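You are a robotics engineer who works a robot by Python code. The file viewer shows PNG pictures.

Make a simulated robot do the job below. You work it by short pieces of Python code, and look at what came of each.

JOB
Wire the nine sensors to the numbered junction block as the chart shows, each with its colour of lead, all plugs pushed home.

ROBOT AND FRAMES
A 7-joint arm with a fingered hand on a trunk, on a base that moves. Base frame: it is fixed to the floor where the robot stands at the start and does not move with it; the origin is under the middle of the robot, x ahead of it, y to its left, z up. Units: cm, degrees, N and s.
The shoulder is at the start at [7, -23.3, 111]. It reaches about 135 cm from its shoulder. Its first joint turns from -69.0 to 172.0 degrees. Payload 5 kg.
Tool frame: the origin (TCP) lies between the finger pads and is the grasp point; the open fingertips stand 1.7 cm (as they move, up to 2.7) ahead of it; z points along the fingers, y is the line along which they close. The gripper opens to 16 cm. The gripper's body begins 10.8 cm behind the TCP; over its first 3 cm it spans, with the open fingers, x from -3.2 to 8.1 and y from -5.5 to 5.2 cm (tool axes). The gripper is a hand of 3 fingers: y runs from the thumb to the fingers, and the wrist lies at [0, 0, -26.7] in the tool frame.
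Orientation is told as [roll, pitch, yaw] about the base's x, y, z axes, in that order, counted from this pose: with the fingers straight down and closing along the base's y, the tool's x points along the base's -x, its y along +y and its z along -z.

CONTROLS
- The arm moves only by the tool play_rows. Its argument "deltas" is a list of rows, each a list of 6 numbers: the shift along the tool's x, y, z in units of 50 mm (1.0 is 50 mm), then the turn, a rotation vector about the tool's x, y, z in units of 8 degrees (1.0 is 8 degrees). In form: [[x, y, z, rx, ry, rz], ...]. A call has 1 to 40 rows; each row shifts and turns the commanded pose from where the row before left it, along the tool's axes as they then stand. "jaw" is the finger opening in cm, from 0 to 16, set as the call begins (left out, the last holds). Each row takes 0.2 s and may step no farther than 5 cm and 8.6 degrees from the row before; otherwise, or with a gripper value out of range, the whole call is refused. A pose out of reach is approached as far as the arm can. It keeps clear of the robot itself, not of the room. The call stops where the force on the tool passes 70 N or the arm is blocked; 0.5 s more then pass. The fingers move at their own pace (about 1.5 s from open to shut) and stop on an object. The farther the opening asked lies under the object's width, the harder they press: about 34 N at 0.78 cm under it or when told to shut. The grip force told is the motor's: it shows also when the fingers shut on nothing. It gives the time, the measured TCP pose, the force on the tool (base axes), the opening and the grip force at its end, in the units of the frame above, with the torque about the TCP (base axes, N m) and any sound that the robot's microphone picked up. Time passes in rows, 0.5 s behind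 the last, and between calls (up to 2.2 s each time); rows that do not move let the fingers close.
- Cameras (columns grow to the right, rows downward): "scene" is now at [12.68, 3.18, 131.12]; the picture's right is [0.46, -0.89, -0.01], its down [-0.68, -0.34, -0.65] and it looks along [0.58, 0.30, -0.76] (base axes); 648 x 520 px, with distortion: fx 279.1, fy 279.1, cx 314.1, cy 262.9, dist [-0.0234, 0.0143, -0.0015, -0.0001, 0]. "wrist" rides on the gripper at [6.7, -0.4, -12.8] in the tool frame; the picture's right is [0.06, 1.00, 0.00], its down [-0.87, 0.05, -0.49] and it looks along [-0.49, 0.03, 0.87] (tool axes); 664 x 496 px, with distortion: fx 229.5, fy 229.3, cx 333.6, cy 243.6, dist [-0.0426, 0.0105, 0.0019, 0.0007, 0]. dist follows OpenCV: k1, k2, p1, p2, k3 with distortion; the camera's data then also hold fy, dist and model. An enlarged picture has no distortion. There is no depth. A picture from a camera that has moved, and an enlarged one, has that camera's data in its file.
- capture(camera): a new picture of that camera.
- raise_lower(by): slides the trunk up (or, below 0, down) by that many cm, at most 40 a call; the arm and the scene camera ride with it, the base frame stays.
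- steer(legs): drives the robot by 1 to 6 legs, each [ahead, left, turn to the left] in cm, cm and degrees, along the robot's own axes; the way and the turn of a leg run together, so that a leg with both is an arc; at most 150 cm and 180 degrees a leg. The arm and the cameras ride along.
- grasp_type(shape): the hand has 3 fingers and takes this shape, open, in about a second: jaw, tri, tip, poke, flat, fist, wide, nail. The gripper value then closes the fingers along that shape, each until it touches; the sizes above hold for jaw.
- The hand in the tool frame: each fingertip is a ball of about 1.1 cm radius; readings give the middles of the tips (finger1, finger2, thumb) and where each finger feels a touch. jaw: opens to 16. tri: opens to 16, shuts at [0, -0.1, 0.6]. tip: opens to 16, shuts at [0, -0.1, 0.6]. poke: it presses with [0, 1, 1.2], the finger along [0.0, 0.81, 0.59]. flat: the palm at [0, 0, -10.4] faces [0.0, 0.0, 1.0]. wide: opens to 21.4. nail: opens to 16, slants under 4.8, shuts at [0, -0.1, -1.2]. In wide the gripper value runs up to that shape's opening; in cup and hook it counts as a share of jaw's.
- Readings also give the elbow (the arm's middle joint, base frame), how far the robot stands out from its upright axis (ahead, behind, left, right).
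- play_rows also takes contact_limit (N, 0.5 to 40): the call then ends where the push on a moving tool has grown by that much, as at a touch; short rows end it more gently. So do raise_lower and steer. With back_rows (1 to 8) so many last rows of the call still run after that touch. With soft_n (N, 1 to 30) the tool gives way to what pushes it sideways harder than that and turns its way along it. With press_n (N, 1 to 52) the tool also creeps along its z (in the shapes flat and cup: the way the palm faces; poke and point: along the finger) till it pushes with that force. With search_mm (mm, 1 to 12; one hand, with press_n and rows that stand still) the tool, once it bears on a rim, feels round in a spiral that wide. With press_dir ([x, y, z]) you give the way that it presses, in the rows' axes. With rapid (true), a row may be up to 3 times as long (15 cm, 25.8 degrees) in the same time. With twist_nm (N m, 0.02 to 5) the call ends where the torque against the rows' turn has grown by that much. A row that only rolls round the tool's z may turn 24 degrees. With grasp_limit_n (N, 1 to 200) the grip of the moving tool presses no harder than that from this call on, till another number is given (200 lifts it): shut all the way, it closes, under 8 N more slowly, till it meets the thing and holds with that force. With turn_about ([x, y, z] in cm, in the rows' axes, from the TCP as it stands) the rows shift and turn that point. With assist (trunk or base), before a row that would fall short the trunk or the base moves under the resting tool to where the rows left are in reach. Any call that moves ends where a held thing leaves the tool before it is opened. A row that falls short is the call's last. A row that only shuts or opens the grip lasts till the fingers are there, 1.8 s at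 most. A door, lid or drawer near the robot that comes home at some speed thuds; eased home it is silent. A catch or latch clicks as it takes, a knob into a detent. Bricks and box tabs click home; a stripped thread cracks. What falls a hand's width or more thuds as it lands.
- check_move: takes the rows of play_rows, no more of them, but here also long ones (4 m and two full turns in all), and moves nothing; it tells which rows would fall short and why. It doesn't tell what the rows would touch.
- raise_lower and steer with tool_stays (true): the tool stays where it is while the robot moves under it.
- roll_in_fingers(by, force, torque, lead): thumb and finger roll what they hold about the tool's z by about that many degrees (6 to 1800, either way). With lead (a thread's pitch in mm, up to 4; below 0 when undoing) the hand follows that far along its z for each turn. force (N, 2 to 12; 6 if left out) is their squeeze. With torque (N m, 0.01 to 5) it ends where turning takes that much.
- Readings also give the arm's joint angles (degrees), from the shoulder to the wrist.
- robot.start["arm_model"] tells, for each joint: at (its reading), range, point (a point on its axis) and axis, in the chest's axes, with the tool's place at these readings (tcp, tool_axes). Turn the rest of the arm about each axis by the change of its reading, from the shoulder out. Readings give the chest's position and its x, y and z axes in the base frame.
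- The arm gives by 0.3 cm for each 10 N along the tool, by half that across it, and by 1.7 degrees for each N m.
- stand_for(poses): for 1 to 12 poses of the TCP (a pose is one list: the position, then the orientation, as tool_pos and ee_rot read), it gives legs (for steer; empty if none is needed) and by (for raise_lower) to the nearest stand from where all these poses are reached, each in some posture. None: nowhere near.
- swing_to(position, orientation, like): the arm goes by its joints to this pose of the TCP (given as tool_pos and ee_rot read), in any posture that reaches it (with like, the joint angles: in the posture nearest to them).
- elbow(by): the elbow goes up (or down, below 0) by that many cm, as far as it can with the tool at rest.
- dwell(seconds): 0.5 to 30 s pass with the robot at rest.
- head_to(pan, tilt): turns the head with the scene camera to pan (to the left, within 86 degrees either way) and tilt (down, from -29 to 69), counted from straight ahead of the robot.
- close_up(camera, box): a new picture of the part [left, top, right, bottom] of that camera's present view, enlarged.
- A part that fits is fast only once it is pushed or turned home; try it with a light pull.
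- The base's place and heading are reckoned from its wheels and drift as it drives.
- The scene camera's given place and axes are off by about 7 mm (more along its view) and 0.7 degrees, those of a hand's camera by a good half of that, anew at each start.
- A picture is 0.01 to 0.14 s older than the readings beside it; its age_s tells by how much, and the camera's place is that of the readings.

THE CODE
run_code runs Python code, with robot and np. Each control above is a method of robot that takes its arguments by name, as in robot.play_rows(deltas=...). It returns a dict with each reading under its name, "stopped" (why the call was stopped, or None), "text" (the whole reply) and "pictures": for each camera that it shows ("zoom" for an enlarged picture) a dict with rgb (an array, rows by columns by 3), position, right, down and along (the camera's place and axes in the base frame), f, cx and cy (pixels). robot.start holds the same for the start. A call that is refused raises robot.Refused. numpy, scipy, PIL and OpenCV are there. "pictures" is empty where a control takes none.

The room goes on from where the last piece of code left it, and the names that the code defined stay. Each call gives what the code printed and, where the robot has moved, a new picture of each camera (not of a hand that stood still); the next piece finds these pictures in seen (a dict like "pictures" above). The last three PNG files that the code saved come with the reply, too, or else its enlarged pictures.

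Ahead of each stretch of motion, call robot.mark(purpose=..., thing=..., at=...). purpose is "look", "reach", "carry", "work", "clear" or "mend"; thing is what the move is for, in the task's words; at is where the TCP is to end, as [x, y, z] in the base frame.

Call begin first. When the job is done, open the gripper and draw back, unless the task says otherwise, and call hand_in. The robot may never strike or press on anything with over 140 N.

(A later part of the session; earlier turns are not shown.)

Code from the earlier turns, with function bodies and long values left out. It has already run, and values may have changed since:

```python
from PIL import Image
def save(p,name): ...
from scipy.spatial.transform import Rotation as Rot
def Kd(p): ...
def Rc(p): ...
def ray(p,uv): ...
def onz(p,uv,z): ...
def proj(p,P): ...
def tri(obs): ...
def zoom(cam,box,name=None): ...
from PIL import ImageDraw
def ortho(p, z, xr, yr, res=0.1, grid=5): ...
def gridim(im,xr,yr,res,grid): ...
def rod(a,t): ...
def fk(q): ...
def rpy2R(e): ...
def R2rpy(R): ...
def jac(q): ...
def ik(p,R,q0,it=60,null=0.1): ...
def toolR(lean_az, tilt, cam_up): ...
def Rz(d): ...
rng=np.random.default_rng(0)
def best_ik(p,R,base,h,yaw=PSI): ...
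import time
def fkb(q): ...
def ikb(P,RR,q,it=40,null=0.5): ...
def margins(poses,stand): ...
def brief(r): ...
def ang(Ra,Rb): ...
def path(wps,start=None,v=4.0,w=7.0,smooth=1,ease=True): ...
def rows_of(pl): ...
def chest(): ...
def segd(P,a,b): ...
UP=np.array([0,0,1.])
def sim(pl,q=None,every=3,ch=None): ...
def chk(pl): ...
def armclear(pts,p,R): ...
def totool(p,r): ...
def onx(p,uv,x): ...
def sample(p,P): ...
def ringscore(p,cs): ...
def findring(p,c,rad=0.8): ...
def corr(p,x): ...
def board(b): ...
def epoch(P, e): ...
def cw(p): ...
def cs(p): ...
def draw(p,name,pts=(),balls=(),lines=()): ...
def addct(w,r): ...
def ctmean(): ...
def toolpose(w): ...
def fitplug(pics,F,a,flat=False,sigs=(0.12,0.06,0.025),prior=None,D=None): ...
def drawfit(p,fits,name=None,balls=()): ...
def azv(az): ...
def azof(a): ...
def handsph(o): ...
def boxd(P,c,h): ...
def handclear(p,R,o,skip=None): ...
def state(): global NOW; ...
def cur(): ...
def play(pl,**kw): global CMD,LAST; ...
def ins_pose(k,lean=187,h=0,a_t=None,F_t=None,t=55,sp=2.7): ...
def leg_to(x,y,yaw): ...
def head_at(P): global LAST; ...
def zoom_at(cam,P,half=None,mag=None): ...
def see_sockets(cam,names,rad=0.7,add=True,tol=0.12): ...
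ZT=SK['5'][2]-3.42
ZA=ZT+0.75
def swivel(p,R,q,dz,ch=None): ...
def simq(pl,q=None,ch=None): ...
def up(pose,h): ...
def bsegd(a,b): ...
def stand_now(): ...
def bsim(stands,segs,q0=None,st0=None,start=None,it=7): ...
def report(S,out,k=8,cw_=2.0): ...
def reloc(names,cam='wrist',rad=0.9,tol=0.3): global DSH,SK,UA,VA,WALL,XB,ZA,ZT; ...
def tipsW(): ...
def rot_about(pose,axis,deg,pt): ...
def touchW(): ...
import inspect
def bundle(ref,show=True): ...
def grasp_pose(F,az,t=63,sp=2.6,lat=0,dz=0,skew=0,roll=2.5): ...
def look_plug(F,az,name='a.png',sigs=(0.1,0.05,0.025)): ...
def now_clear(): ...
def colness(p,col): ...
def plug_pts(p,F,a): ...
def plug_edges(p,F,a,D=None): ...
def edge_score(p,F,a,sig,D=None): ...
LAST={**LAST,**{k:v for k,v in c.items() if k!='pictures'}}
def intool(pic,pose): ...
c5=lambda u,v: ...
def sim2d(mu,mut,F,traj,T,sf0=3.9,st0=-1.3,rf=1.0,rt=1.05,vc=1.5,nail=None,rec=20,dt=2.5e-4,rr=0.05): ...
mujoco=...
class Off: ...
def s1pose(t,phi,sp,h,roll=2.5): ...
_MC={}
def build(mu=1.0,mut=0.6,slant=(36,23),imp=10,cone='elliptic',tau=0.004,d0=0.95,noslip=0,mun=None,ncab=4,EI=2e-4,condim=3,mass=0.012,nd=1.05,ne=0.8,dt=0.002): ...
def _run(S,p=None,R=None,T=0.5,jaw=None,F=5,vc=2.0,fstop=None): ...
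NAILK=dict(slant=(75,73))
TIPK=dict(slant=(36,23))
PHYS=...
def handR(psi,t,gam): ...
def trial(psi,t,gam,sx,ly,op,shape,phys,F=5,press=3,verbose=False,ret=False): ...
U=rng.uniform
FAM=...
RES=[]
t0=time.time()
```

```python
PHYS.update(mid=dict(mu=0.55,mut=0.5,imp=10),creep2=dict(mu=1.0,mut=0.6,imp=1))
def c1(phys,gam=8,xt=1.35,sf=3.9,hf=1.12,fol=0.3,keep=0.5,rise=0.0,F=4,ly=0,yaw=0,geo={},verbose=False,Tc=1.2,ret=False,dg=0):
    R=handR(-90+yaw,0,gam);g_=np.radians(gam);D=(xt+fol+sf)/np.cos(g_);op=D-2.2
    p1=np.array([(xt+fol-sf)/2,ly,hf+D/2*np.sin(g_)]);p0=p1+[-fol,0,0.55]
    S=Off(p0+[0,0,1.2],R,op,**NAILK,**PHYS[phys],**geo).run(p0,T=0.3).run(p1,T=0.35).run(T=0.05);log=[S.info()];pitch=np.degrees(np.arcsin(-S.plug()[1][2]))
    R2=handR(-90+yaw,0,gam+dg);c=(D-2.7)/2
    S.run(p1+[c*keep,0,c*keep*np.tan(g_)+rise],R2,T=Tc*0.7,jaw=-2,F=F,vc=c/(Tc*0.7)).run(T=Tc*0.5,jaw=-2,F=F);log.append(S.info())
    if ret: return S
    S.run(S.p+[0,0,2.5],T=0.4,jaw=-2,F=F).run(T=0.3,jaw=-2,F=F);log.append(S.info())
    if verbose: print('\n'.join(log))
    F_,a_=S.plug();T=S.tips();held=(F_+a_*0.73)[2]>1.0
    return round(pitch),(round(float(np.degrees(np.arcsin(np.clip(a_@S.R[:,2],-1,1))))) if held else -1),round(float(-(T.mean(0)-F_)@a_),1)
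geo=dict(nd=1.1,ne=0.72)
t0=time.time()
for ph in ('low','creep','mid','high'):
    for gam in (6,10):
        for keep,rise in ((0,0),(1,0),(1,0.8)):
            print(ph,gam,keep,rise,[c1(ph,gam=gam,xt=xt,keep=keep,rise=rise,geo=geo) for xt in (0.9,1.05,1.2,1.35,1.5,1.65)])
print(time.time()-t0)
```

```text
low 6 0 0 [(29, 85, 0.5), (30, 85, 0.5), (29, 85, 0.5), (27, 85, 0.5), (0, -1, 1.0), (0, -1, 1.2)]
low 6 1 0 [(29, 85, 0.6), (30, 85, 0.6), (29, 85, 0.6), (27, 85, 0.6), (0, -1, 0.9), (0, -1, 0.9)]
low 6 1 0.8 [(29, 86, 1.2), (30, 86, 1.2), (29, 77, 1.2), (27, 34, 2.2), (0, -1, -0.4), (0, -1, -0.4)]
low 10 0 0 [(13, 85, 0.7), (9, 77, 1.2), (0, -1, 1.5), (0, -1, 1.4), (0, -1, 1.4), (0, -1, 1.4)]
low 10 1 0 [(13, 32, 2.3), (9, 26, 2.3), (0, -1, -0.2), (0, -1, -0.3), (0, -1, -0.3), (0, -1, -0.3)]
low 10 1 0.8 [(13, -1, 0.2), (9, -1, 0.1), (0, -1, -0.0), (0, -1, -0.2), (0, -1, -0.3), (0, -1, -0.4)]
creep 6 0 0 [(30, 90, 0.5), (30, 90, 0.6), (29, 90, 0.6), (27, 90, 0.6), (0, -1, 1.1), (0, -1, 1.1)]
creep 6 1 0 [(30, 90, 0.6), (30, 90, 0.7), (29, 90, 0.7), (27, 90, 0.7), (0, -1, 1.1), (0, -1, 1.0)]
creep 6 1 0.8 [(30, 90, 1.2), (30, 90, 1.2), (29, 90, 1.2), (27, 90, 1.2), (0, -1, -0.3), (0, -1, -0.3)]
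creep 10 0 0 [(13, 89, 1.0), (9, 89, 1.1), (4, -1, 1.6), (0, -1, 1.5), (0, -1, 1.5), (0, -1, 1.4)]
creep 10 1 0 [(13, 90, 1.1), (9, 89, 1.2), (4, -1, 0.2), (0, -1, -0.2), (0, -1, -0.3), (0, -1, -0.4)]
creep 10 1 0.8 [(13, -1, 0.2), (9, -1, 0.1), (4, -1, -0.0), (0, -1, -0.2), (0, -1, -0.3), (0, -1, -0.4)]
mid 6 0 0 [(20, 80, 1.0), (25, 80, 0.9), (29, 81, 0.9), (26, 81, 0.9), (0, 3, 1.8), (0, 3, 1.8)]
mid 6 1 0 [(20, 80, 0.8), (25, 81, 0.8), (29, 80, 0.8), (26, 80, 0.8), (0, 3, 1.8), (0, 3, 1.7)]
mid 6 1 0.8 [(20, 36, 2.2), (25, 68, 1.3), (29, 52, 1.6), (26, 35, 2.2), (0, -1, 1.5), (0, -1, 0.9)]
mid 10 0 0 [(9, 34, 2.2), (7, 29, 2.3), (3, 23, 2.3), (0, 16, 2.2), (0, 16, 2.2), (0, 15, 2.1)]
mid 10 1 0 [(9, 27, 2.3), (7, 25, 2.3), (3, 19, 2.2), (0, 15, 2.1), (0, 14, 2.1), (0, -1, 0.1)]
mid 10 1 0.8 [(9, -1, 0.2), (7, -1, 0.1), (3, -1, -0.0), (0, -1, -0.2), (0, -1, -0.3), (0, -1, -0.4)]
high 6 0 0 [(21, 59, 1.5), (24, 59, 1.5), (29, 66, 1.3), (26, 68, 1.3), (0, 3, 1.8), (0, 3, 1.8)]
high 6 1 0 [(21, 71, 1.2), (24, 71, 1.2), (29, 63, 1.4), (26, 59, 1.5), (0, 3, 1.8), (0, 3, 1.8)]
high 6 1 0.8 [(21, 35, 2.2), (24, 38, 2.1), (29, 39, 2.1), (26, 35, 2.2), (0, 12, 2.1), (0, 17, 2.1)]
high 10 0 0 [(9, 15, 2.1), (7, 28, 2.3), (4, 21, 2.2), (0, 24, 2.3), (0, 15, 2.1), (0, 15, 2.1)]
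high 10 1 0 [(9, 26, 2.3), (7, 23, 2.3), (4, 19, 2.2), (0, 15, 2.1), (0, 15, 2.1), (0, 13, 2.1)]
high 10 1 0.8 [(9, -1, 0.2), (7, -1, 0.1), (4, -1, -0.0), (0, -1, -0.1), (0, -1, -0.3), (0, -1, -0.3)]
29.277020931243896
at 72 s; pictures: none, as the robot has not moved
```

```python
t0=time.time()
for gam,xt,fol in ((3,1.1,0.3),(5,1.1,0.3),(5,1.2,0.0),(7,1.1,0.3),(5,1.0,0.5)):
    for ph in ('low','creep','high'):
        r2=np.random.default_rng(1);o=[]
        for i in range(12):
            e=r2.normal(size=4);ge=[dict(nd=1.1,ne=0.72),dict(nd=1.0,ne=0.85),dict(nd=1.15,ne=0.85,EI=6e-4)][i%3]
            o.append(c1(ph,gam=gam,xt=xt+0.1*e[0],sf=3.95-0.1*e[0],ly=0.12*e[1],yaw=2.5*e[2],hf=1.15+0.06*e[3],keep=0.5,fol=fol,geo=ge)[:2])
        print(gam,xt,fol,ph,o)
print(time.time()-t0)
COL='o';pz=cw(zoom_at('wrist',[[68,39,ZA],[64.5,45,ZA]]));PO=[]
for uv in ((377,118),(348,108)):
    F0=onz(cw(seen['wrist']),uv,ZA)+azv(-100)*0.9
    F,a,sc=fitplug([pz],F0,azv(-100),flat=True,sigs=(0.25,0.12,0.05,0.025));print(F,azof(a),sc);PO.append((F,a))
drawfit(pz,PO,'a.png');
```

```text
3 1.1 0.3 low [(10, 17), (0, -1), (12, 12), (34, 85), (3, 8), (25, 3), (14, 16), (7, 30), (13, 17), (25, 30), (0, -1), (6, 13)]
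3 1.1 0.3 creep [(33, 90), (31, 90), (34, 90), (34, 90), (21, 40), (34, 90), (34, -39), (24, 46), (34, 90), (34, 90), (16, 36), (34, 53)]
3 1.1 0.3 high [(32, 52), (33, 54), (34, 64), (32, 51), (33, 50), (34, 70), (26, 51), (33, 49), (34, 70), (32, 51), (33, 48), (34, 57)]
5 1.1 0.3 low [(34, 85), (24, -1), (34, 85), (31, 85), (13, 6), (34, 85), (28, 86), (20, 60), (34, 86), (32, 85), (3, 7), (24, 18)]
5 1.1 0.3 creep [(34, 90), (30, 90), (34, 90), (30, 90), (31, 90), (34, 90), (33, 89), (32, 90), (34, 90), (32, 90), (32, 90), (34, 90)]
5 1.1 0.3 high [(32, 61), (31, 70), (34, 71), (24, 67), (32, 69), (33, 71), (20, 38), (33, 68), (33, 70), (26, 69), (31, 68), (33, 71)]
5 1.2 0.0 low [(34, 85), (17, 85), (34, 85), (31, 85), (12, 21), (34, 85), (12, 44), (14, 58), (34, 86), (32, 85), (10, 18), (22, 85)]
5 1.2 0.0 creep [(34, 90), (31, 90), (34, 90), (31, 90), (32, 90), (34, 90), (34, 90), (32, 90), (34, 90), (32, 90), (32, 90), (34, 90)]
5 1.2 0.0 high [(32, 56), (30, 69), (34, 71), (21, 66), (30, 69), (33, 72), (11, 68), (32, 66), (33, 72), (24, 70), (28, 67), (33, 70)]
7 1.1 0.3 low [(28, 85), (23, 85), (31, 85), (23, 85), (26, 84), (30, 85), (21, 85), (28, 85), (32, 86), (24, 85), (28, 84), (33, 85)]
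7 1.1 0.3 creep [(28, 90), (23, 90), (31, 90), (23, 90), (26, 90), (30, 90), (24, 88), (28, 89), (32, 89), (24, 89), (27, 90), (33, 90)]
7 1.1 0.3 high [(27, 71), (22, 59), (31, 72), (22, 57), (25, 71), (30, 72), (16, 34), (28, 71), (31, 71), (23, 68), (23, 70), (33, 72)]
5 1.0 0.5 low [(34, 85), (22, -1), (34, 85), (30, 85), (18, 6), (33, 86), (33, 85), (18, 13), (34, 86), (32, 85), (-1, -1), (12, 5)]
5 1.0 0.5 creep [(34, 90), (30, 90), (34, 90), (30, 90), (31, 90), (34, 90), (32, 90), (31, 90), (34, 90), (32, 90), (31, 90), (34, 90)]
5 1.0 0.5 high [(33, 67), (33, 52), (34, 71), (28, 68), (33, 69), (34, 71), (26, 4), (33, 69), (34, 67), (29, 37), (32, 69), (34, 71)]
44.40488147735596
[68.29 40.76 84.75] -99.87455759085185 0.22948378324508667
[64.94 41.39 84.75] -100.97632318072058 0.219418004155159
at 72 s; pictures: a.png
```

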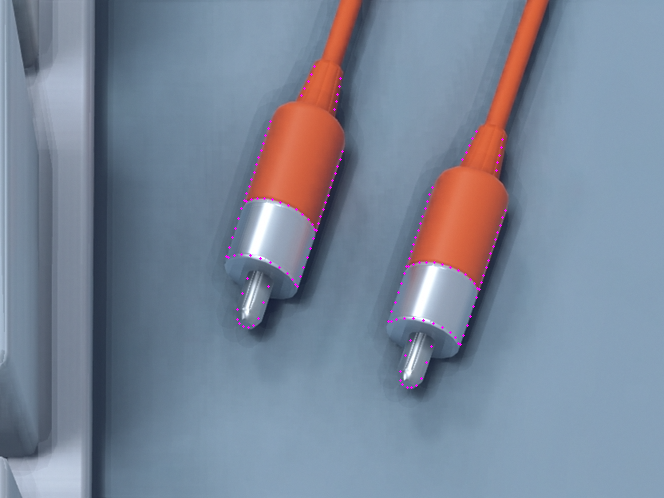

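```python
def handsph(o):
    y=1.1+o/2;S=[]
    for x,sg in ((1.5,1),(-1.5,1),(0,-1)):
        J=[np.array([x,sg*y,-1.25]),np.array([x,sg*(y+2.45),-1.95]),np.array([x,sg*(y*0.7+(4.95 if sg>0 else 5.3)),-5.7]),np.array([x,sg*3.6,-11.5])];rr=[1.05,1.25,1.55,1.45]
        for i in range(3):
            for t in np.linspace(0,1,4)[:-1]: S.append(np.r_[J[i]+(J[i+1]-J[i])*t,rr[i] if t==0 else min(rr[i],rr[i+1])])
    for x in (-1.2,1.2):
        for y_ in (-3.2,0,3.2):
            for z in (-12.7,-15): S.append([x,y_,z,2.4])
    S+=[[6.7,-0.4,-13.2,2.0],[4.5,-0.4,-14,1.2],[0,0,-19,3.5],[0,0,-23,4.5],[0,0,-26.7,5]]
    return np.array(S,float)
TIP32=np.array([[1.5,2.65,-1.1],[-1.5,2.65,-1.1],[0,-2.85,-1.2]])
def press_pose(F,az,xt,ht,gam=7,tips=None):
    """thumb ball xt ahead of the collar face and ht over the table; finger balls lower by the roll gam"""
    T=TIP32 if tips is None else np.array(tips);v=T[:2].mean(0)-T[2];g0=np.degrees(np.arctan2(v[2],v[1]))
    R=Rz(az)@handR(-90,0,gam-g0);th=np.array([F[0],F[1],ZT+ht])+azv(az)*xt
    return th-R@np.array([0,T[2][1],T[2][2]]),R
F1,AZ1=PO[0][0],azof(PO[0][1]);COL='o'
g=press_pose(F1,AZ1,1.4,1.82);print((TIP32@g[1].T+g[0]),handclear(*g,3.2))
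pre=press_pose(F1,AZ1,1.1,4.3)
pl=path([up(pre,4),pre]);print(min(min(handclear(p,R,3.2).values()) for p,R in pl));sim(pl+[g],every=4);chk(pl+[g])
robot.mark(purpose='reach',thing='orange lead behind the sensors, first plug',at=[float(x) for x in g[0]])
r=play(pl,jaw=3.2)
F1,AZ1=look_plug(F1,AZ1);print(tipsW())
save(zoom_at('scene',[F1+[0,0,3]]),'b.png')
```

```text
[[67.51 45.01 85.15]
 [70.46 44.5  85.15]
 [68.05 39.38 85.82]] {'table': 0.24, 'wall': 1.72, 'sens': 4.51, 'block': 12.57, 'chart': 34.61}
1.38
0 [65.1 29.1 96.8] [ 70.  78. -90.  91. -57.  13. 128.] e0.0 elb [ 33.  -8. 145.] ([36.9, 28.2, 27.3, 25.2], 12.0)
4 [66.1 33.  95.1] [ 74.  70. -93.  87. -65.  10. 108.] e0.0 elb [ 38.  -2. 144.] ([34.5, 29.5, 31.2, 29.3], 8.6)
8 [67.3 37.4 93. ] [  80.   61. -102.   83.  -69.    5.   89.] e0.0 elb [ 43.   6. 144.] ([34.6, 31.1, 35.9, 34.1], 6.0)
12 [68.4 41.7 90.6] [  84.   53. -112.   81.  -69.   -0.   73.] e0.0 elb [ 47.  14. 145.] ([35.9, 33.1, 40.1, 38.7], 5.5)
15 [68.5 42.  84.3] [  80.   49. -114.   77.  -64.   -2.   69.] e0.0 elb [ 47.  17. 142.] ([33.0, 30.2, 39.9, 39.6], 5.6)
every row is in reach
fingertips at the last pose, as now bent (base frame): [[67.2, 44.1, 85.4], [70.2, 43.6, 85.4], [68.0, 40.0, 86.0]]
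t 75.7 stop None pos [68.5  42.25 86.77] err [-0.06 -0.1  -0.04] ang 0.3 F [0.1, 0.1, -0.6] open 3.07 grip 0.1 q [77.8, 51.7, -104.1, 79.5, -71.1, -5.9, 68.0] elb [46.27, 14.75, 141.3]
    torque: [-0.02, 0.02, -0.01] | fingertips: [[1.55, 2.62, -1.17], [-1.54, 2.71, -1.17], [-0.04, -2.83, -1.26]] | joints allow a turn about the tool's z of: [110.0, -250.0]
plug [68.2  40.74 84.75] az -100.7 score 0.24
[[67.43 45.2  87.65]
 [70.49 44.77 87.64]
 [68.08 39.6  88.32]]
at 76 s; pictures: scene, wrist, a.png, b.png
```

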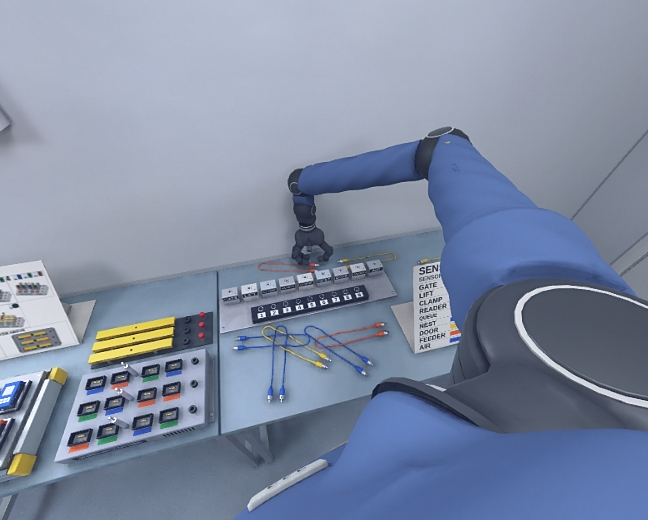

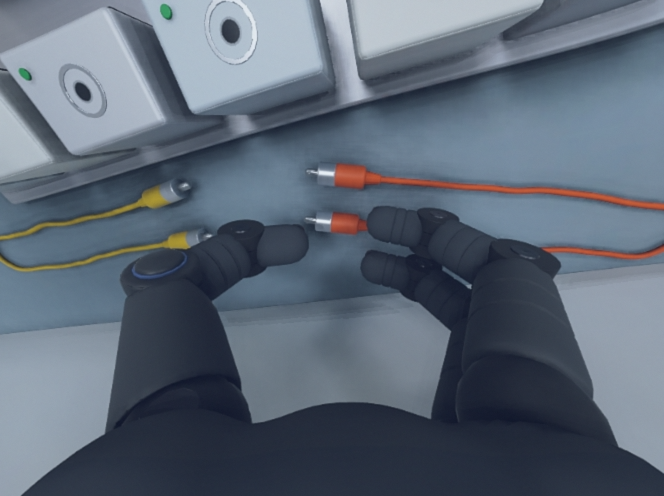

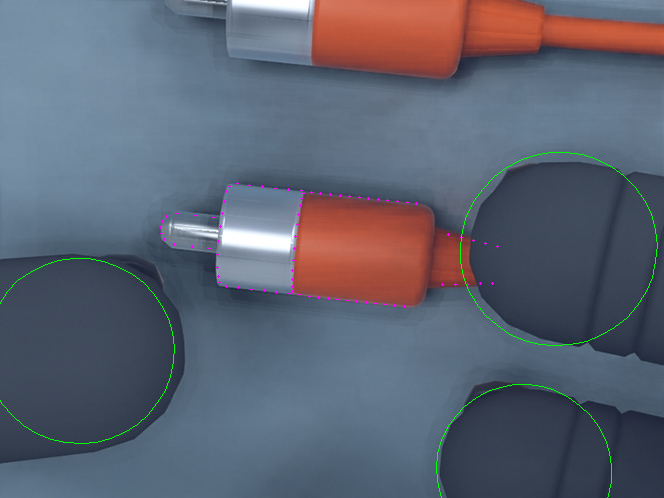

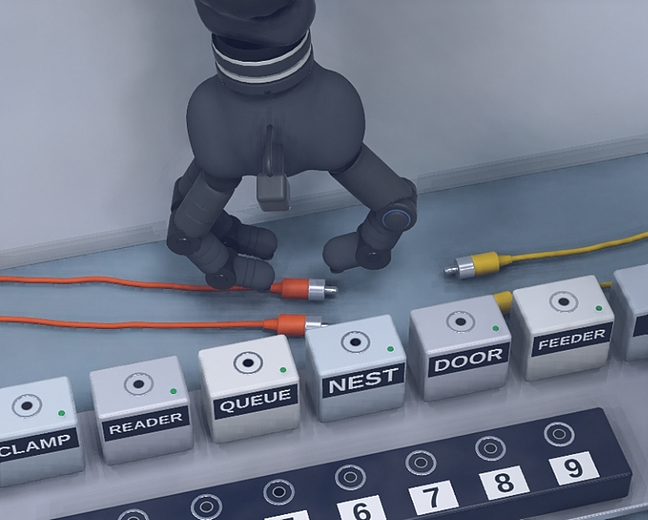

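```python
TP=np.array(LAST['fingertips'])
g0=press_pose(F1,AZ1,1.15,2.45,tips=TP);g1=press_pose(F1,AZ1,1.42,1.83,tips=TP)
robot.mark(purpose='work',thing='orange lead behind the sensors, first plug',at=[float(x) for x in g1[0]])
pl=path([g0],v=1.0,ease=False);pl+=path([g1],start=g0,v=0.3,ease=False)[1:]
r=play(pl,contact_limit=5);print(tipsW(),touchW())
def peek(name='a.png',box=(262,180,412,292),fits=()):
    global ZW
    ZW=cw(zoom('wrist',box));drawfit(ZW,fits,name,balls=[(t,1.05) for t in tipsW()])
peek();save(zoom_at('scene',[F1+[0,0,3]]),'b.png')
```

```text
t 77.4 stop None pos [68.41 41.95 84.41] err [-0.03 -0.03  0.14] ang 0.2 F [-1.2, -1.3, 2.4] open 3.1 grip 0.1 q [76.2, 50.9, -104.8, 77.8, -68.9, -6.1, 68.2] elb [46.16, 15.17, 140.03]
    torque: [-0.07, 0.03, -0.01] | fingertips: [[1.55, 2.62, -1.17], [-1.54, 2.71, -1.17], [-0.02, -2.77, -1.42]] | touch: [-, -, [-0.01, -1.97, -0.33]] | joints allow a turn about the tool's z of: [110.0, -250.0]
[[67.39 44.93 85.28]
 [70.44 44.44 85.28]
 [67.93 39.4  86.11]] [None, None, [68.03, 40.04, 84.95]]
at 78 s; pictures: scene, wrist, a.png, b.png
```

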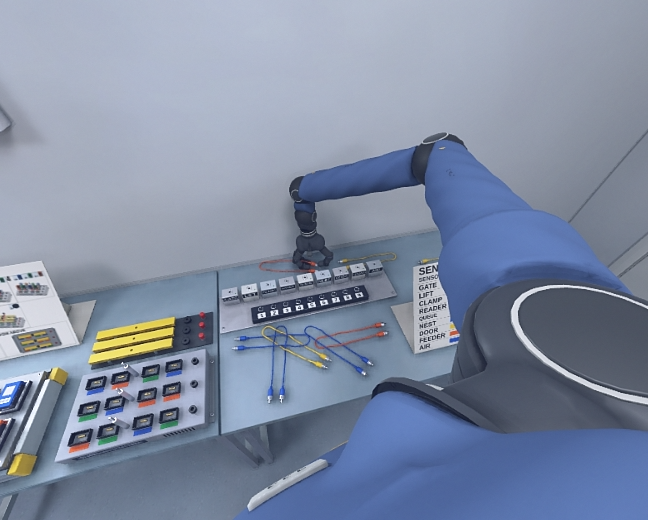

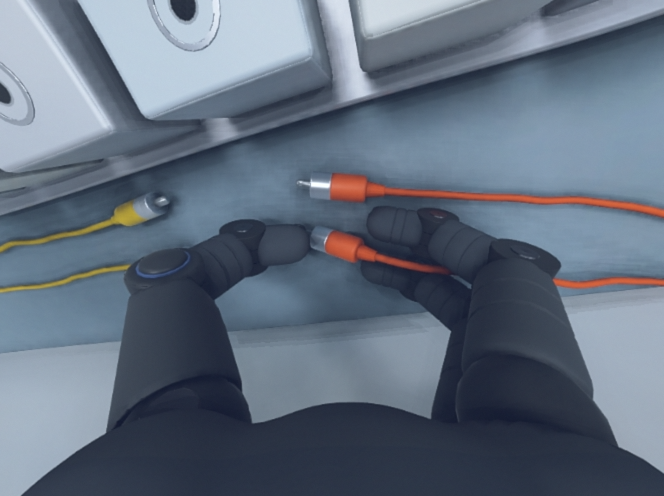

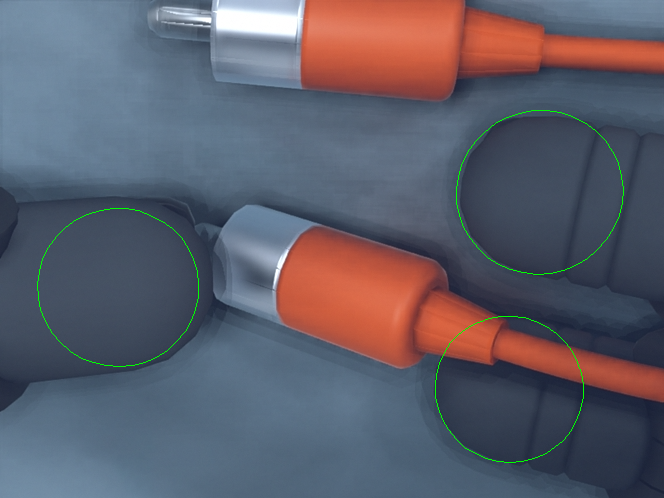

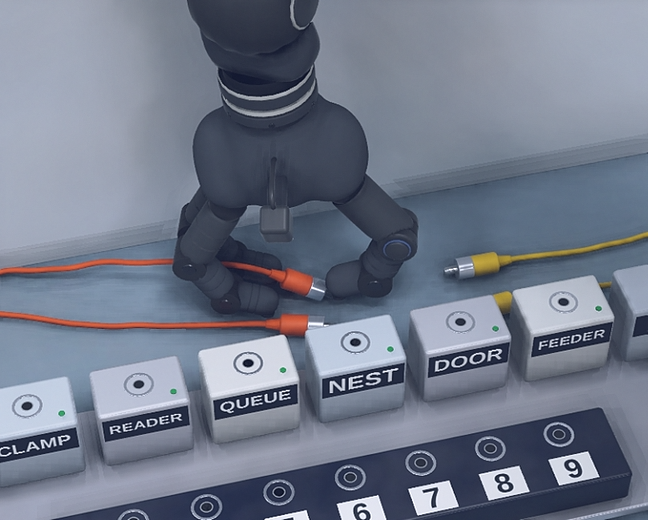

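```python
def fit_both(F,a,scene=True,sigs=(0.15,0.07,0.03),name='a.png',prior=None):
    F=np.array(F,float);a=np.array(a,float);a/=np.linalg.norm(a);pts=[F+a*1.5,F-a*4.5]
    pics=[cw(zoom_at('wrist',pts,mag=5))]+([cs(zoom_at('scene',pts))] if scene else [])
    F,a,sc=fitplug(pics,F,a,sigs=sigs,prior=prior);T=tipsW();p,R=cur()
    print('plug F',F,'a',a,'pitch %.1f az %.1f score %.2f'%(np.degrees(np.arcsin(-a[2])),azof(a),sc),'| tool F',R.T@(F-p),'a',R.T@a,'| s',-(T-F)@a,'rad',np.linalg.norm(np.cross(T-F,a),axis=1))
    ims=[drawfit(pics[0],[(F,a)],None,balls=[(t,1.05) for t in T])]
    if scene:
        u,v=proj(pics[1],F-a*1.5)[0];I=Image.fromarray(np.asarray(pics[1]['rgb']).astype(np.uint8)).crop((int(u)-83,int(v)-83,int(u)+83,int(v)+83)).resize((498,498),Image.BICUBIC);D=ImageDraw.Draw(I)
        for x,y in plug_pts(pics[1],F,a)[0]:
            x=(x-int(u)+83+0.5)*3-0.5;y=(y-int(v)+83+0.5)*3-0.5;D.ellipse([x-1,y-1,x+1,y+1],fill=(255,0,255))
        ims.append(I)
    O=Image.new('RGB',(sum(i.width for i in ims),498));x=0
    for i in ims: O.paste(i,(x,0));x+=i.width
    O.save(name);return F,a
def pitched(az,p): return azv(az)*np.cos(np.radians(p))-UP*np.sin(np.radians(p))
Fp,ap=fit_both(F1+azv(AZ1)*0.2,pitched(AZ1,18))
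```

```text
plug F [68.27 40.74 84.55] a [-0.19 -0.9  -0.4 ] pitch 23.6 az -102.2 score 0.47 | tool F [-0.13 -1.22 -0.01] a [ 0.03 -0.87  0.5 ] | s [ 3.87  4.02 -0.65] rad [1.99 1.61 1.99]
at 78 s; pictures: a.png
```

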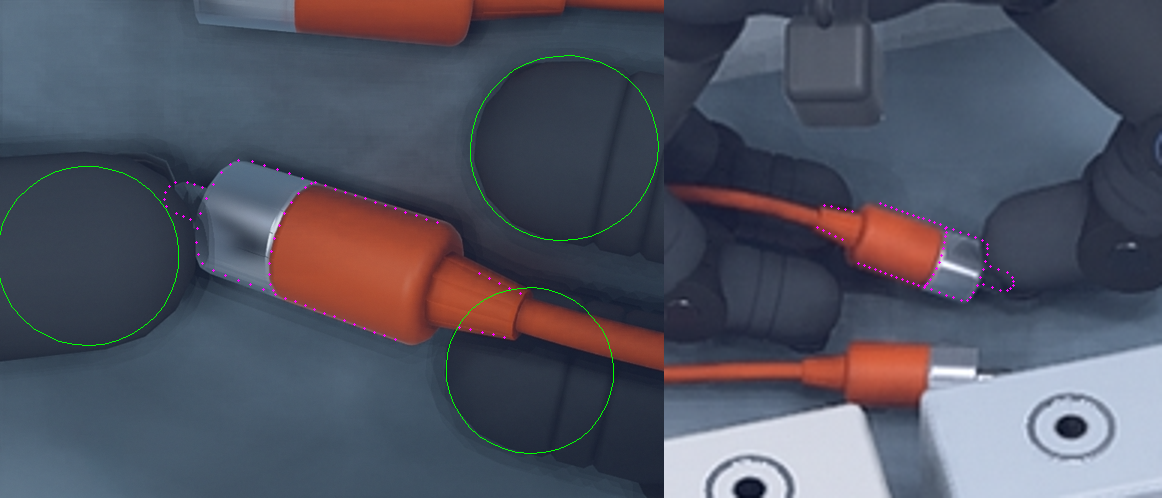

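```python
p,R=cur();g2=(p+azv(AZ1)*0.6+UP*0.05,R)
robot.mark(purpose='work',thing='orange lead behind the sensors, first plug',at=[float(x) for x in g2[0]])
pl=[(p+(g2[0]-p)*t,R) for t in np.linspace(0,1,7)]+[g2]*4
r=play(pl,jaw=0,grasp_limit_n=5);print(tipsW(),touchW())
peek();save(zoom_at('scene',[F1+[0,0,3]]),'b.png')
```

```text
t 80.9 stop None pos [68.27 41.5  84.51] err [0.02 0.14 0.06] ang 0.1 F [-0.3, -0.4, 0.1] open 0.61 grip 3.0 q [76.2, 51.6, -104.7, 78.4, -68.9, -6.3, 68.1] elb [46.15, 14.92, 140.26]
    mean force: [-0.04, -0.3, 0.7] | torque: [0.06, -0.01, -0.03] | fingertips: [[1.53, 0.35, -1.3], [-1.49, 1.55, -1.29], [0.04, -1.66, -1.39]] | touch: [-, [-0.55, 1.65, -0.61], [-0.15, -0.87, -0.21]] | joints allow a turn about the tool's z of: [110.0, -250.0]
[[66.85 42.26 85.76]
 [70.04 42.88 85.63]
 [67.95 40.03 86.07]] [None, [69.13, 43.08, 84.94], [68.26, 40.65, 84.81]]
at 81 s; pictures: scene, wrist, a.png, b.png
```

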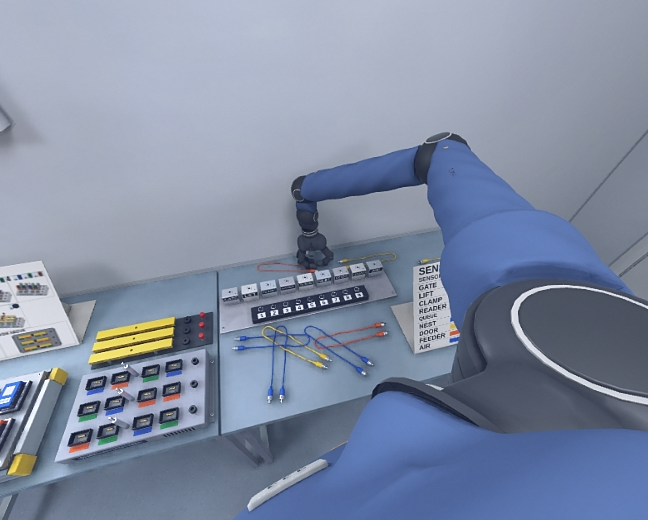

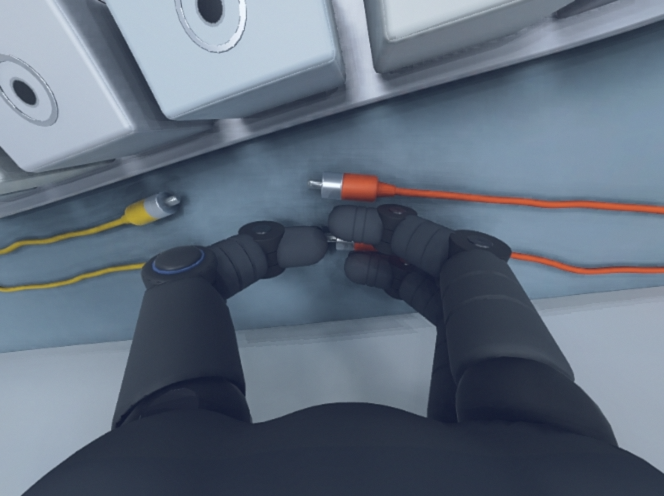

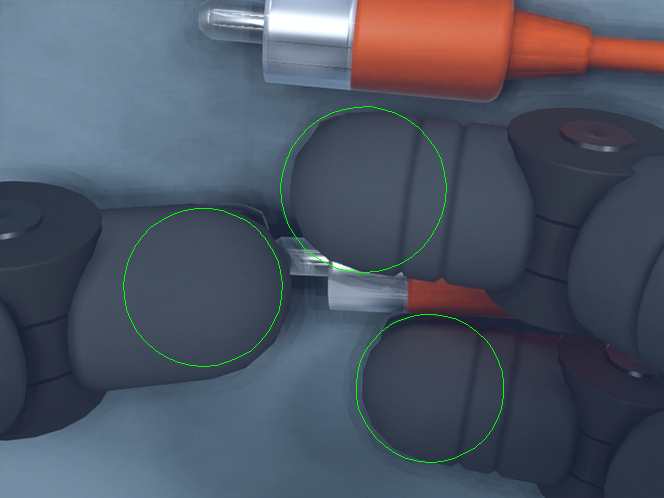

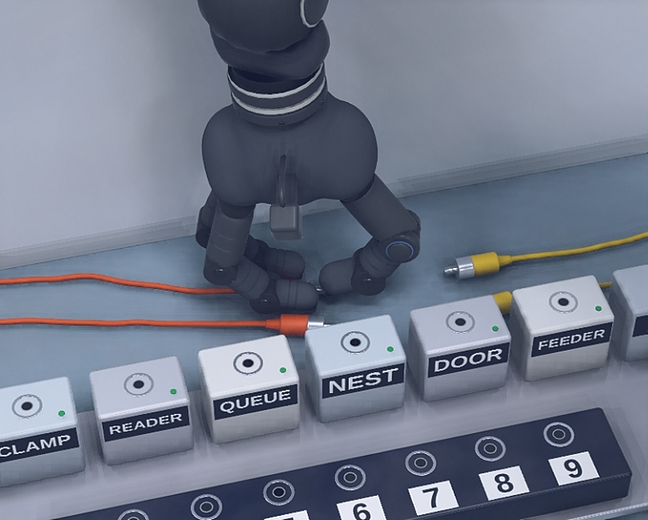

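```python
Fp,ap=fit_both(F1-azv(AZ1)*0.9,azv(AZ1),sigs=(0.2,0.1,0.05,0.025))
zz=zoom('wrist',[283,205,393,288]);Image.fromarray(np.asarray(zz['rgb']).astype(np.uint8)).point(lambda v:min(255,v*2)).resize((1162,871),Image.BICUBIC).save('b.png')
import glob;print(sorted(glob.glob('*.png'))[-30:])
```

```text
plug F [68.54 41.78 84.47] a [ 0.12 -0.93 -0.34] pitch 19.9 az -82.4 score 0.13 | tool F [-0.21  0.33  0.01] a [-0.29 -0.85  0.43] | s [ 1.1   1.23 -1.01] rad [1.88 1.82 2.23]
['a.png', 'b.png', 'c.png']
at 81 s; pictures: a.png, b.png
```

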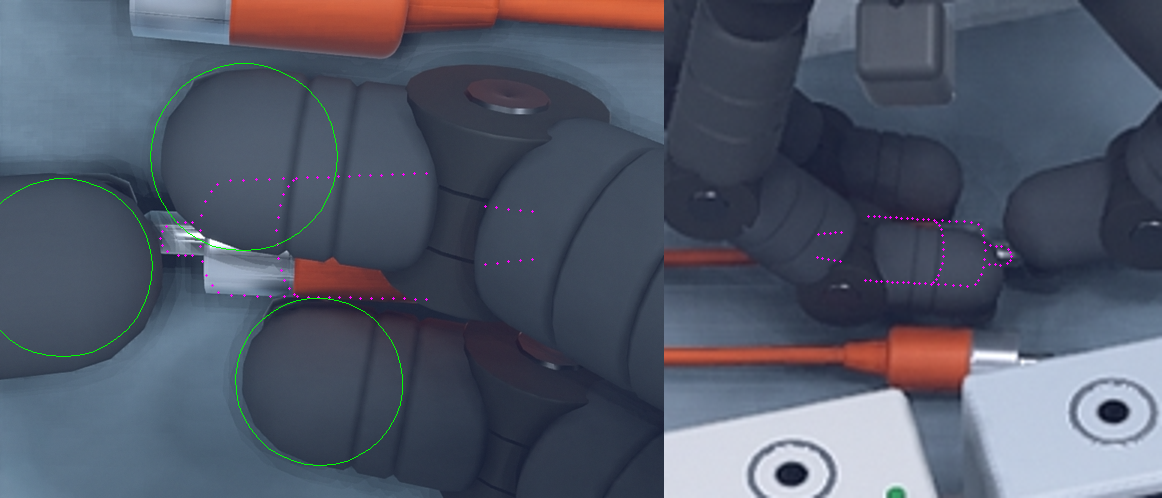

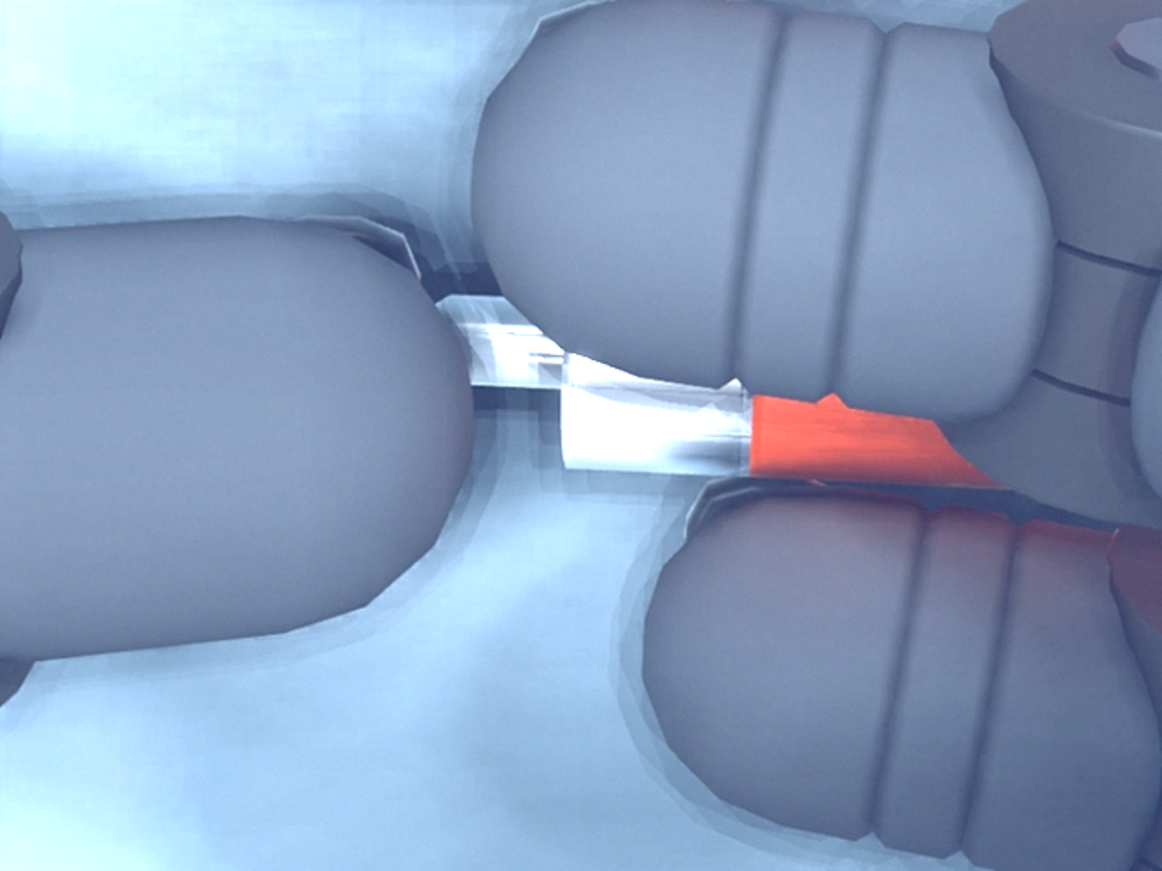

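```python
src=inspect.getsource if False else None
def build(mu=1.0,mut=0.6,slant=(75,73),imp=10,cone='elliptic',tau=0.004,d0=0.95,noslip=0,mun=None,ncab=6,EI=2e-4,condim=3,mass=0.015,nd=1.1,ne=0.72,dt=0.002,pinr=0.22,wc=0.0025,taut=0.004,curl=0.1):
    key=(mu,mut,slant,imp,cone,tau,d0,noslip,mun,ncab,EI,condim,mass,nd,ne,dt,pinr,wc,taut,curl)
    if key in _MC: return _MC[key]
    mun=mu if mun is None else mun
    def finger(n,x,sg,sl,r,nw,nd,ne):
        sl=np.radians(sl);d=np.array([0,-sg*np.sin(sl),np.cos(sl)]);e=np.array([0,sg*np.cos(sl),np.sin(sl)]);j=-d*0.025;c=d*(nd/100-0.006)+e*ne/100
        return f'''<body name="{n}" pos="{x/100} 0 {-curl*0.027 if sg>0 else 0}" gravcomp="1"><joint name="{n}" type="slide" axis="0 {sg} {curl if sg>0 else 0}" damping="60" armature="0.05"/><joint name="{n}z" type="slide" axis="0 0 1" stiffness="2000" damping="20" armature="0.05"/><inertial pos="0 0 0" mass="0.03" diaginertia="1e-5 1e-5 1e-5"/>
<geom name="{n}" type="capsule" fromto="0 0 0 0 {j[1]} {j[2]}" size="{r/100}" friction="{mu} 0.002 0.0001" priority="1" condim="{condim}" contype="2" conaffinity="5"/>
<geom name="{n}n" type="box" pos="0 {c[1]} {c[2]}" xyaxes="1 0 0 0 {d[1]} {d[2]}" size="{nw/100} 0.006 0.0008" friction="{mun} 0.002 0.0001" priority="1" contype="2" conaffinity="5"/></body>'''
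    L=0.03
    cab=''.join(f'<body pos="{-0.026 if i==0 else -L} 0 0"><joint type="ball" stiffness="{EI/L}" damping="2e-4" armature="2e-6"/><geom type="capsule" fromto="0 0 0 {-L} 0 0" size="0.002" mass="{wc}" friction="{mut}" contype="4" conaffinity="3"/>' for i in range(ncab))+'</body>'*ncab
    xml=f'''<mujoco><option timestep="{dt}" cone="{cone}" impratio="{imp}" noslip_iterations="{noslip}" integrator="implicitfast" tolerance="1e-6"/><default><geom solref="{tau} 1" solimp="{d0} 0.99 0.001"/></default><worldbody>
<geom name="table" type="plane" size="1 1 1" friction="{mut}" solref="{taut} 1" solmix="100" contype="1" conaffinity="6"/>
<body name="plug" pos="-0.014 0 0.0075"><freejoint/><geom name="body" type="cylinder" fromto="0.014 0 0 -0.016 0 0" size="0.0075" mass="{mass}" friction="{mut}" contype="4" conaffinity="3"/>
<geom name="pin" type="capsule" fromto="0.014 0 0 {0.0235-pinr/100} 0 0" size="{pinr/100}" mass="0.0003" friction="{mut}" contype="4" conaffinity="3"/><geom name="rel" type="capsule" fromto="-0.016 0 0 -0.023 0 0" size="0.003" mass="0.0003" friction="{mut}" contype="4" conaffinity="3"/>{cab}</body>
<body name="m" mocap="true" pos="0 0 0.1"/>
<body name="hand" pos="0 0 0.1" gravcomp="1"><freejoint/><inertial pos="0 0 0" mass="1" diaginertia="0.01 0.01 0.01"/>{finger('f1',1.5,1,slant[0],1.0,0.55,nd,ne)}{finger('f2',-1.5,1,slant[0],1.0,0.55,nd,ne)}{finger('th',0,-1,slant[1],1.1,0.7,nd+0.03,ne+0.05)}</body>
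</worldbody><equality><weld body1="hand" body2="m" solref="0.02 1" solimp="0.7 0.7 0.001"/></equality><contact><pair geom1="f1" geom2="th"/><pair geom1="f2" geom2="th"/></contact></mujoco>'''
    _MC[key]=mujoco.MjModel.from_xml_string(xml);return _MC[key]
def c2(phys,geo,ht=1.85,hf=1.15,xt=1.42,sf=3.95,fol=0.27,keep=0.45,dg=0,dz=0.05,F=5,ly=0,yaw=0,lag=0,vc=1.1,verbose=False,cmax=None):
    D=np.hypot(xt+sf,ht-hf);gam=np.degrees(np.arcsin((ht-hf)/D));R=handR(-90+yaw,0,gam)
    p1=np.array([(xt-sf)/2,ly,(ht+hf)/2]);p0=p1+[-fol,0,0.62]
    S=Off(p0+[0,0,0.8],R,D-2.2,**PHYS[phys],**geo).run(p0,T=0.2).run(p1,T=0.45).run(T=0.15);log=[S.info()];pitch=np.degrees(np.arcsin(-S.plug()[1][2]))
    c=cmax or (D-2.7)/2;th=p1-R[:,1]*D/2;R2=handR(-90+yaw,0,gam+dg);p2=th+R2[:,1]*D/2-R2[:,1]*c*keep+[0,0,dz]
    if lag>0: S.run(T=lag,jaw=-2,F=F,vc=vc);S.run(p2,R2,T=c/vc,jaw=-2,F=F,vc=vc)
    else:
        S.run(p1+(p2-p1)*(-lag)/(c/vc),T=-lag+0.01);S.run(p2,R2,T=c/vc+lag,jaw=-2,F=F,vc=vc)
    S.run(T=0.8,jaw=-2,F=F,vc=vc);log.append(S.info())
    S.run(S.p+[0,0,2.5],T=0.4,jaw=-2,F=F).run(T=0.2,jaw=-2,F=F);log.append(S.info())
    if verbose: print('\n'.join(log))
    F_,a_=S.plug();held=(F_+a_*0.73)[2]>1.0
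    return round(pitch),(round(float(np.degrees(np.arcsin(np.clip(a_@S.R[:,2],-1,1))))) if held else -1)
GEO=dict(thin=dict(EI=3e-4),thinsoft=dict(EI=3e-4,taut=0.02,wc=0.004),fat=dict(pinr=0.5,EI=3e-4,taut=0.015),heavy=dict(EI=8e-4,wc=0.008,mass=0.03))
t0=time.time()
for nm,kw in (('as tried',{}),('keep1 low',dict(hf=1.05,sf=3.7,keep=1,dg=2,dz=0)),('keep1 lag',dict(hf=1.05,sf=3.7,keep=1,dg=2,dz=0,lag=0.2)),('keep1 lead',dict(hf=1.05,sf=3.7,keep=1,dg=2,dz=0,lag=-0.15)),('keep.7',dict(hf=1.05,sf=3.7,keep=0.7,dg=2,dz=-0.1))):
    print(nm)
    for gn,ge in GEO.items(): print('  ',gn,[c2(ph,ge,**kw) for ph in ('low','creep','mid','high')])
print(time.time()-t0)
```

```text
as tried
   thin [(20, 89), (21, 88), (17, 86), (16, 43)]
   thinsoft [(14, 88), (18, 89), (13, 30), (13, 27)]
   fat [(-1, -1), (18, 88), (24, 85), (22, 54)]
   heavy [(10, 29), (11, 74), (11, 24), (11, 20)]
keep1 low
   thin [(21, 89), (22, 88), (19, 85), (17, 53)]
   thinsoft [(15, 88), (19, 89), (13, 43), (14, 42)]
   fat [(16, 89), (16, 88), (24, 84), (23, 79)]
   heavy [(11, 38), (12, 84), (12, 37), (12, 29)]
keep1 lag
   thin [(21, 89), (22, 88), (19, 86), (17, 79)]
   thinsoft [(15, 88), (19, 89), (13, 68), (14, 33)]
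   fat [(16, 89), (16, 88), (24, 86), (23, 81)]
   heavy [(11, 39), (12, 84), (12, 30), (12, 25)]
keep1 lead
   thin [(21, 89), (22, 88), (19, 86), (17, 67)]
   thinsoft [(15, 88), (19, 89), (13, 66), (14, 50)]
   fat [(16, 89), (16, 88), (24, 85), (23, 78)]
   heavy [(11, 81), (12, 84), (12, 43), (12, 44)]
keep.7
   thin [(21, 89), (22, 88), (19, 85), (17, 65)]
   thinsoft [(15, 88), (19, 89), (13, 43), (14, 40)]
   fat [(16, 89), (16, 88), (24, 85), (23, 79)]
   heavy [(11, 38), (12, 83), (12, 35), (12, 29)]
33.03419232368469
at 81 s; pictures: none, as the robot has not moved
```

```python
F1=np.array([68.4,41.65,ZA]);pre=press_pose(F1,AZ1,1.15,3.3,gam=9)
robot.mark(purpose='mend',thing='orange lead behind the sensors, first plug',at=[float(x) for x in pre[0]])
p,R=cur()
r=play(path([(p+UP*0.8,R),pre],v=0.6,w=2,ease=False)+[pre],jaw=2.95,grasp_limit_n=200)
F1,AZ1=look_plug(F1,AZ1,sigs=(0.2,0.1,0.05,0.025));print(tipsW())
```

```text
t 82.4 stop None pos [68.65 42.99 85.73] err [-0.03 -0.14  0.01] ang 0.5 F [0.0, 0.2, -0.5] open 2.7 grip 0.0 q [77.1, 49.4, -104.5, 76.5, -71.6, -5.5, 68.6] elb [46.7, 16.85, 140.68]
    torque: [0.01, 0.03, -0.03] | fingertips: [[1.48, 2.51, -1.16], [-1.48, 2.48, -1.12], [-0.04, -2.7, -1.31]] | joints allow a turn about the tool's z of: [110.0, -250.0]
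plug [66.87 40.77 84.75] az -99.4 score 0.28
[[67.7  45.88 86.55]
 [70.6  45.29 86.49]
 [68.24 40.54 87.37]]
at 84 s; pictures: scene, wrist, a.png
```

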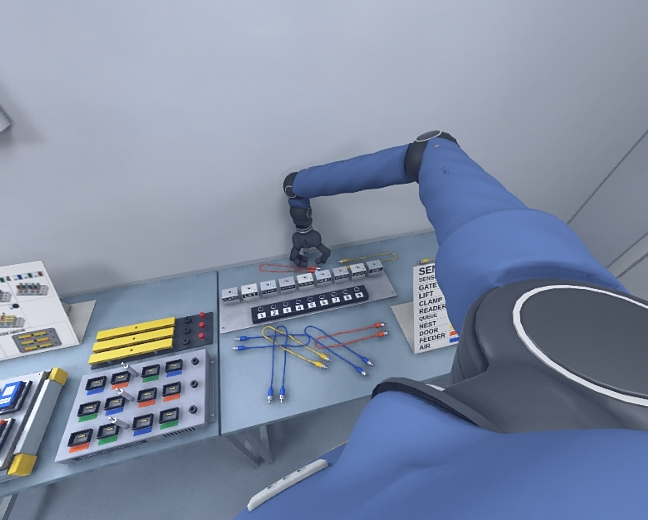

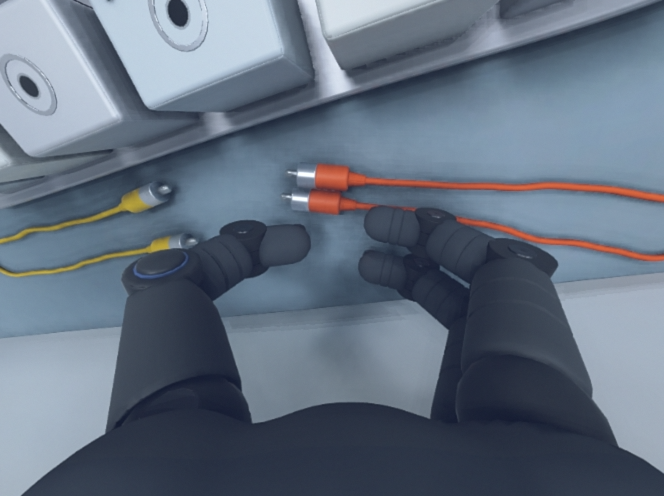

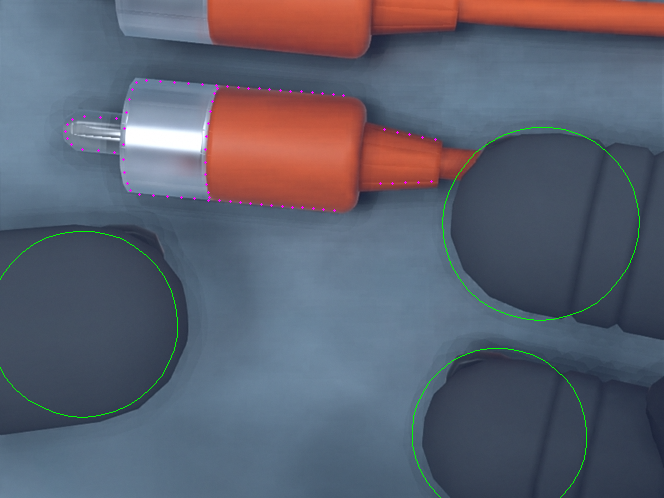

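```python
def topview(name,xr,yr,cam='wrist',z=None,res=0.03,grid=1,mark=True):
    z=ZT+0.3 if z is None else z
    cs_=[[x,y,z] for x in xr for y in yr];pic=(cw if cam=='wrist' else cs)(zoom_at(cam,cs_))
    I=gridim(ortho(pic,z,xr,yr,res),xr,yr,res,grid)
    if mark:
        D=ImageDraw.Draw(I)
        for t in tipsW():
            u,v=(yr[1]-t[1])/res,(xr[1]-t[0])/res;D.ellipse([u-1/res,v-1/res,u+1/res,v+1/res],outline=(0,255,0))
    I.save(name);return pic
topview('a.png',(60,75),(36,66),'scene',grid=2);topview('b.png',(60,75),(36,66),'wrist',grid=2)
Fn,AZn=look_plug([64.94,41.39,ZA],-101,'c.png')
```

```text
plug [64.79 41.13 84.75] az -101.5 score 0.24
at 84 s; pictures: a.png, b.png, c.png
```

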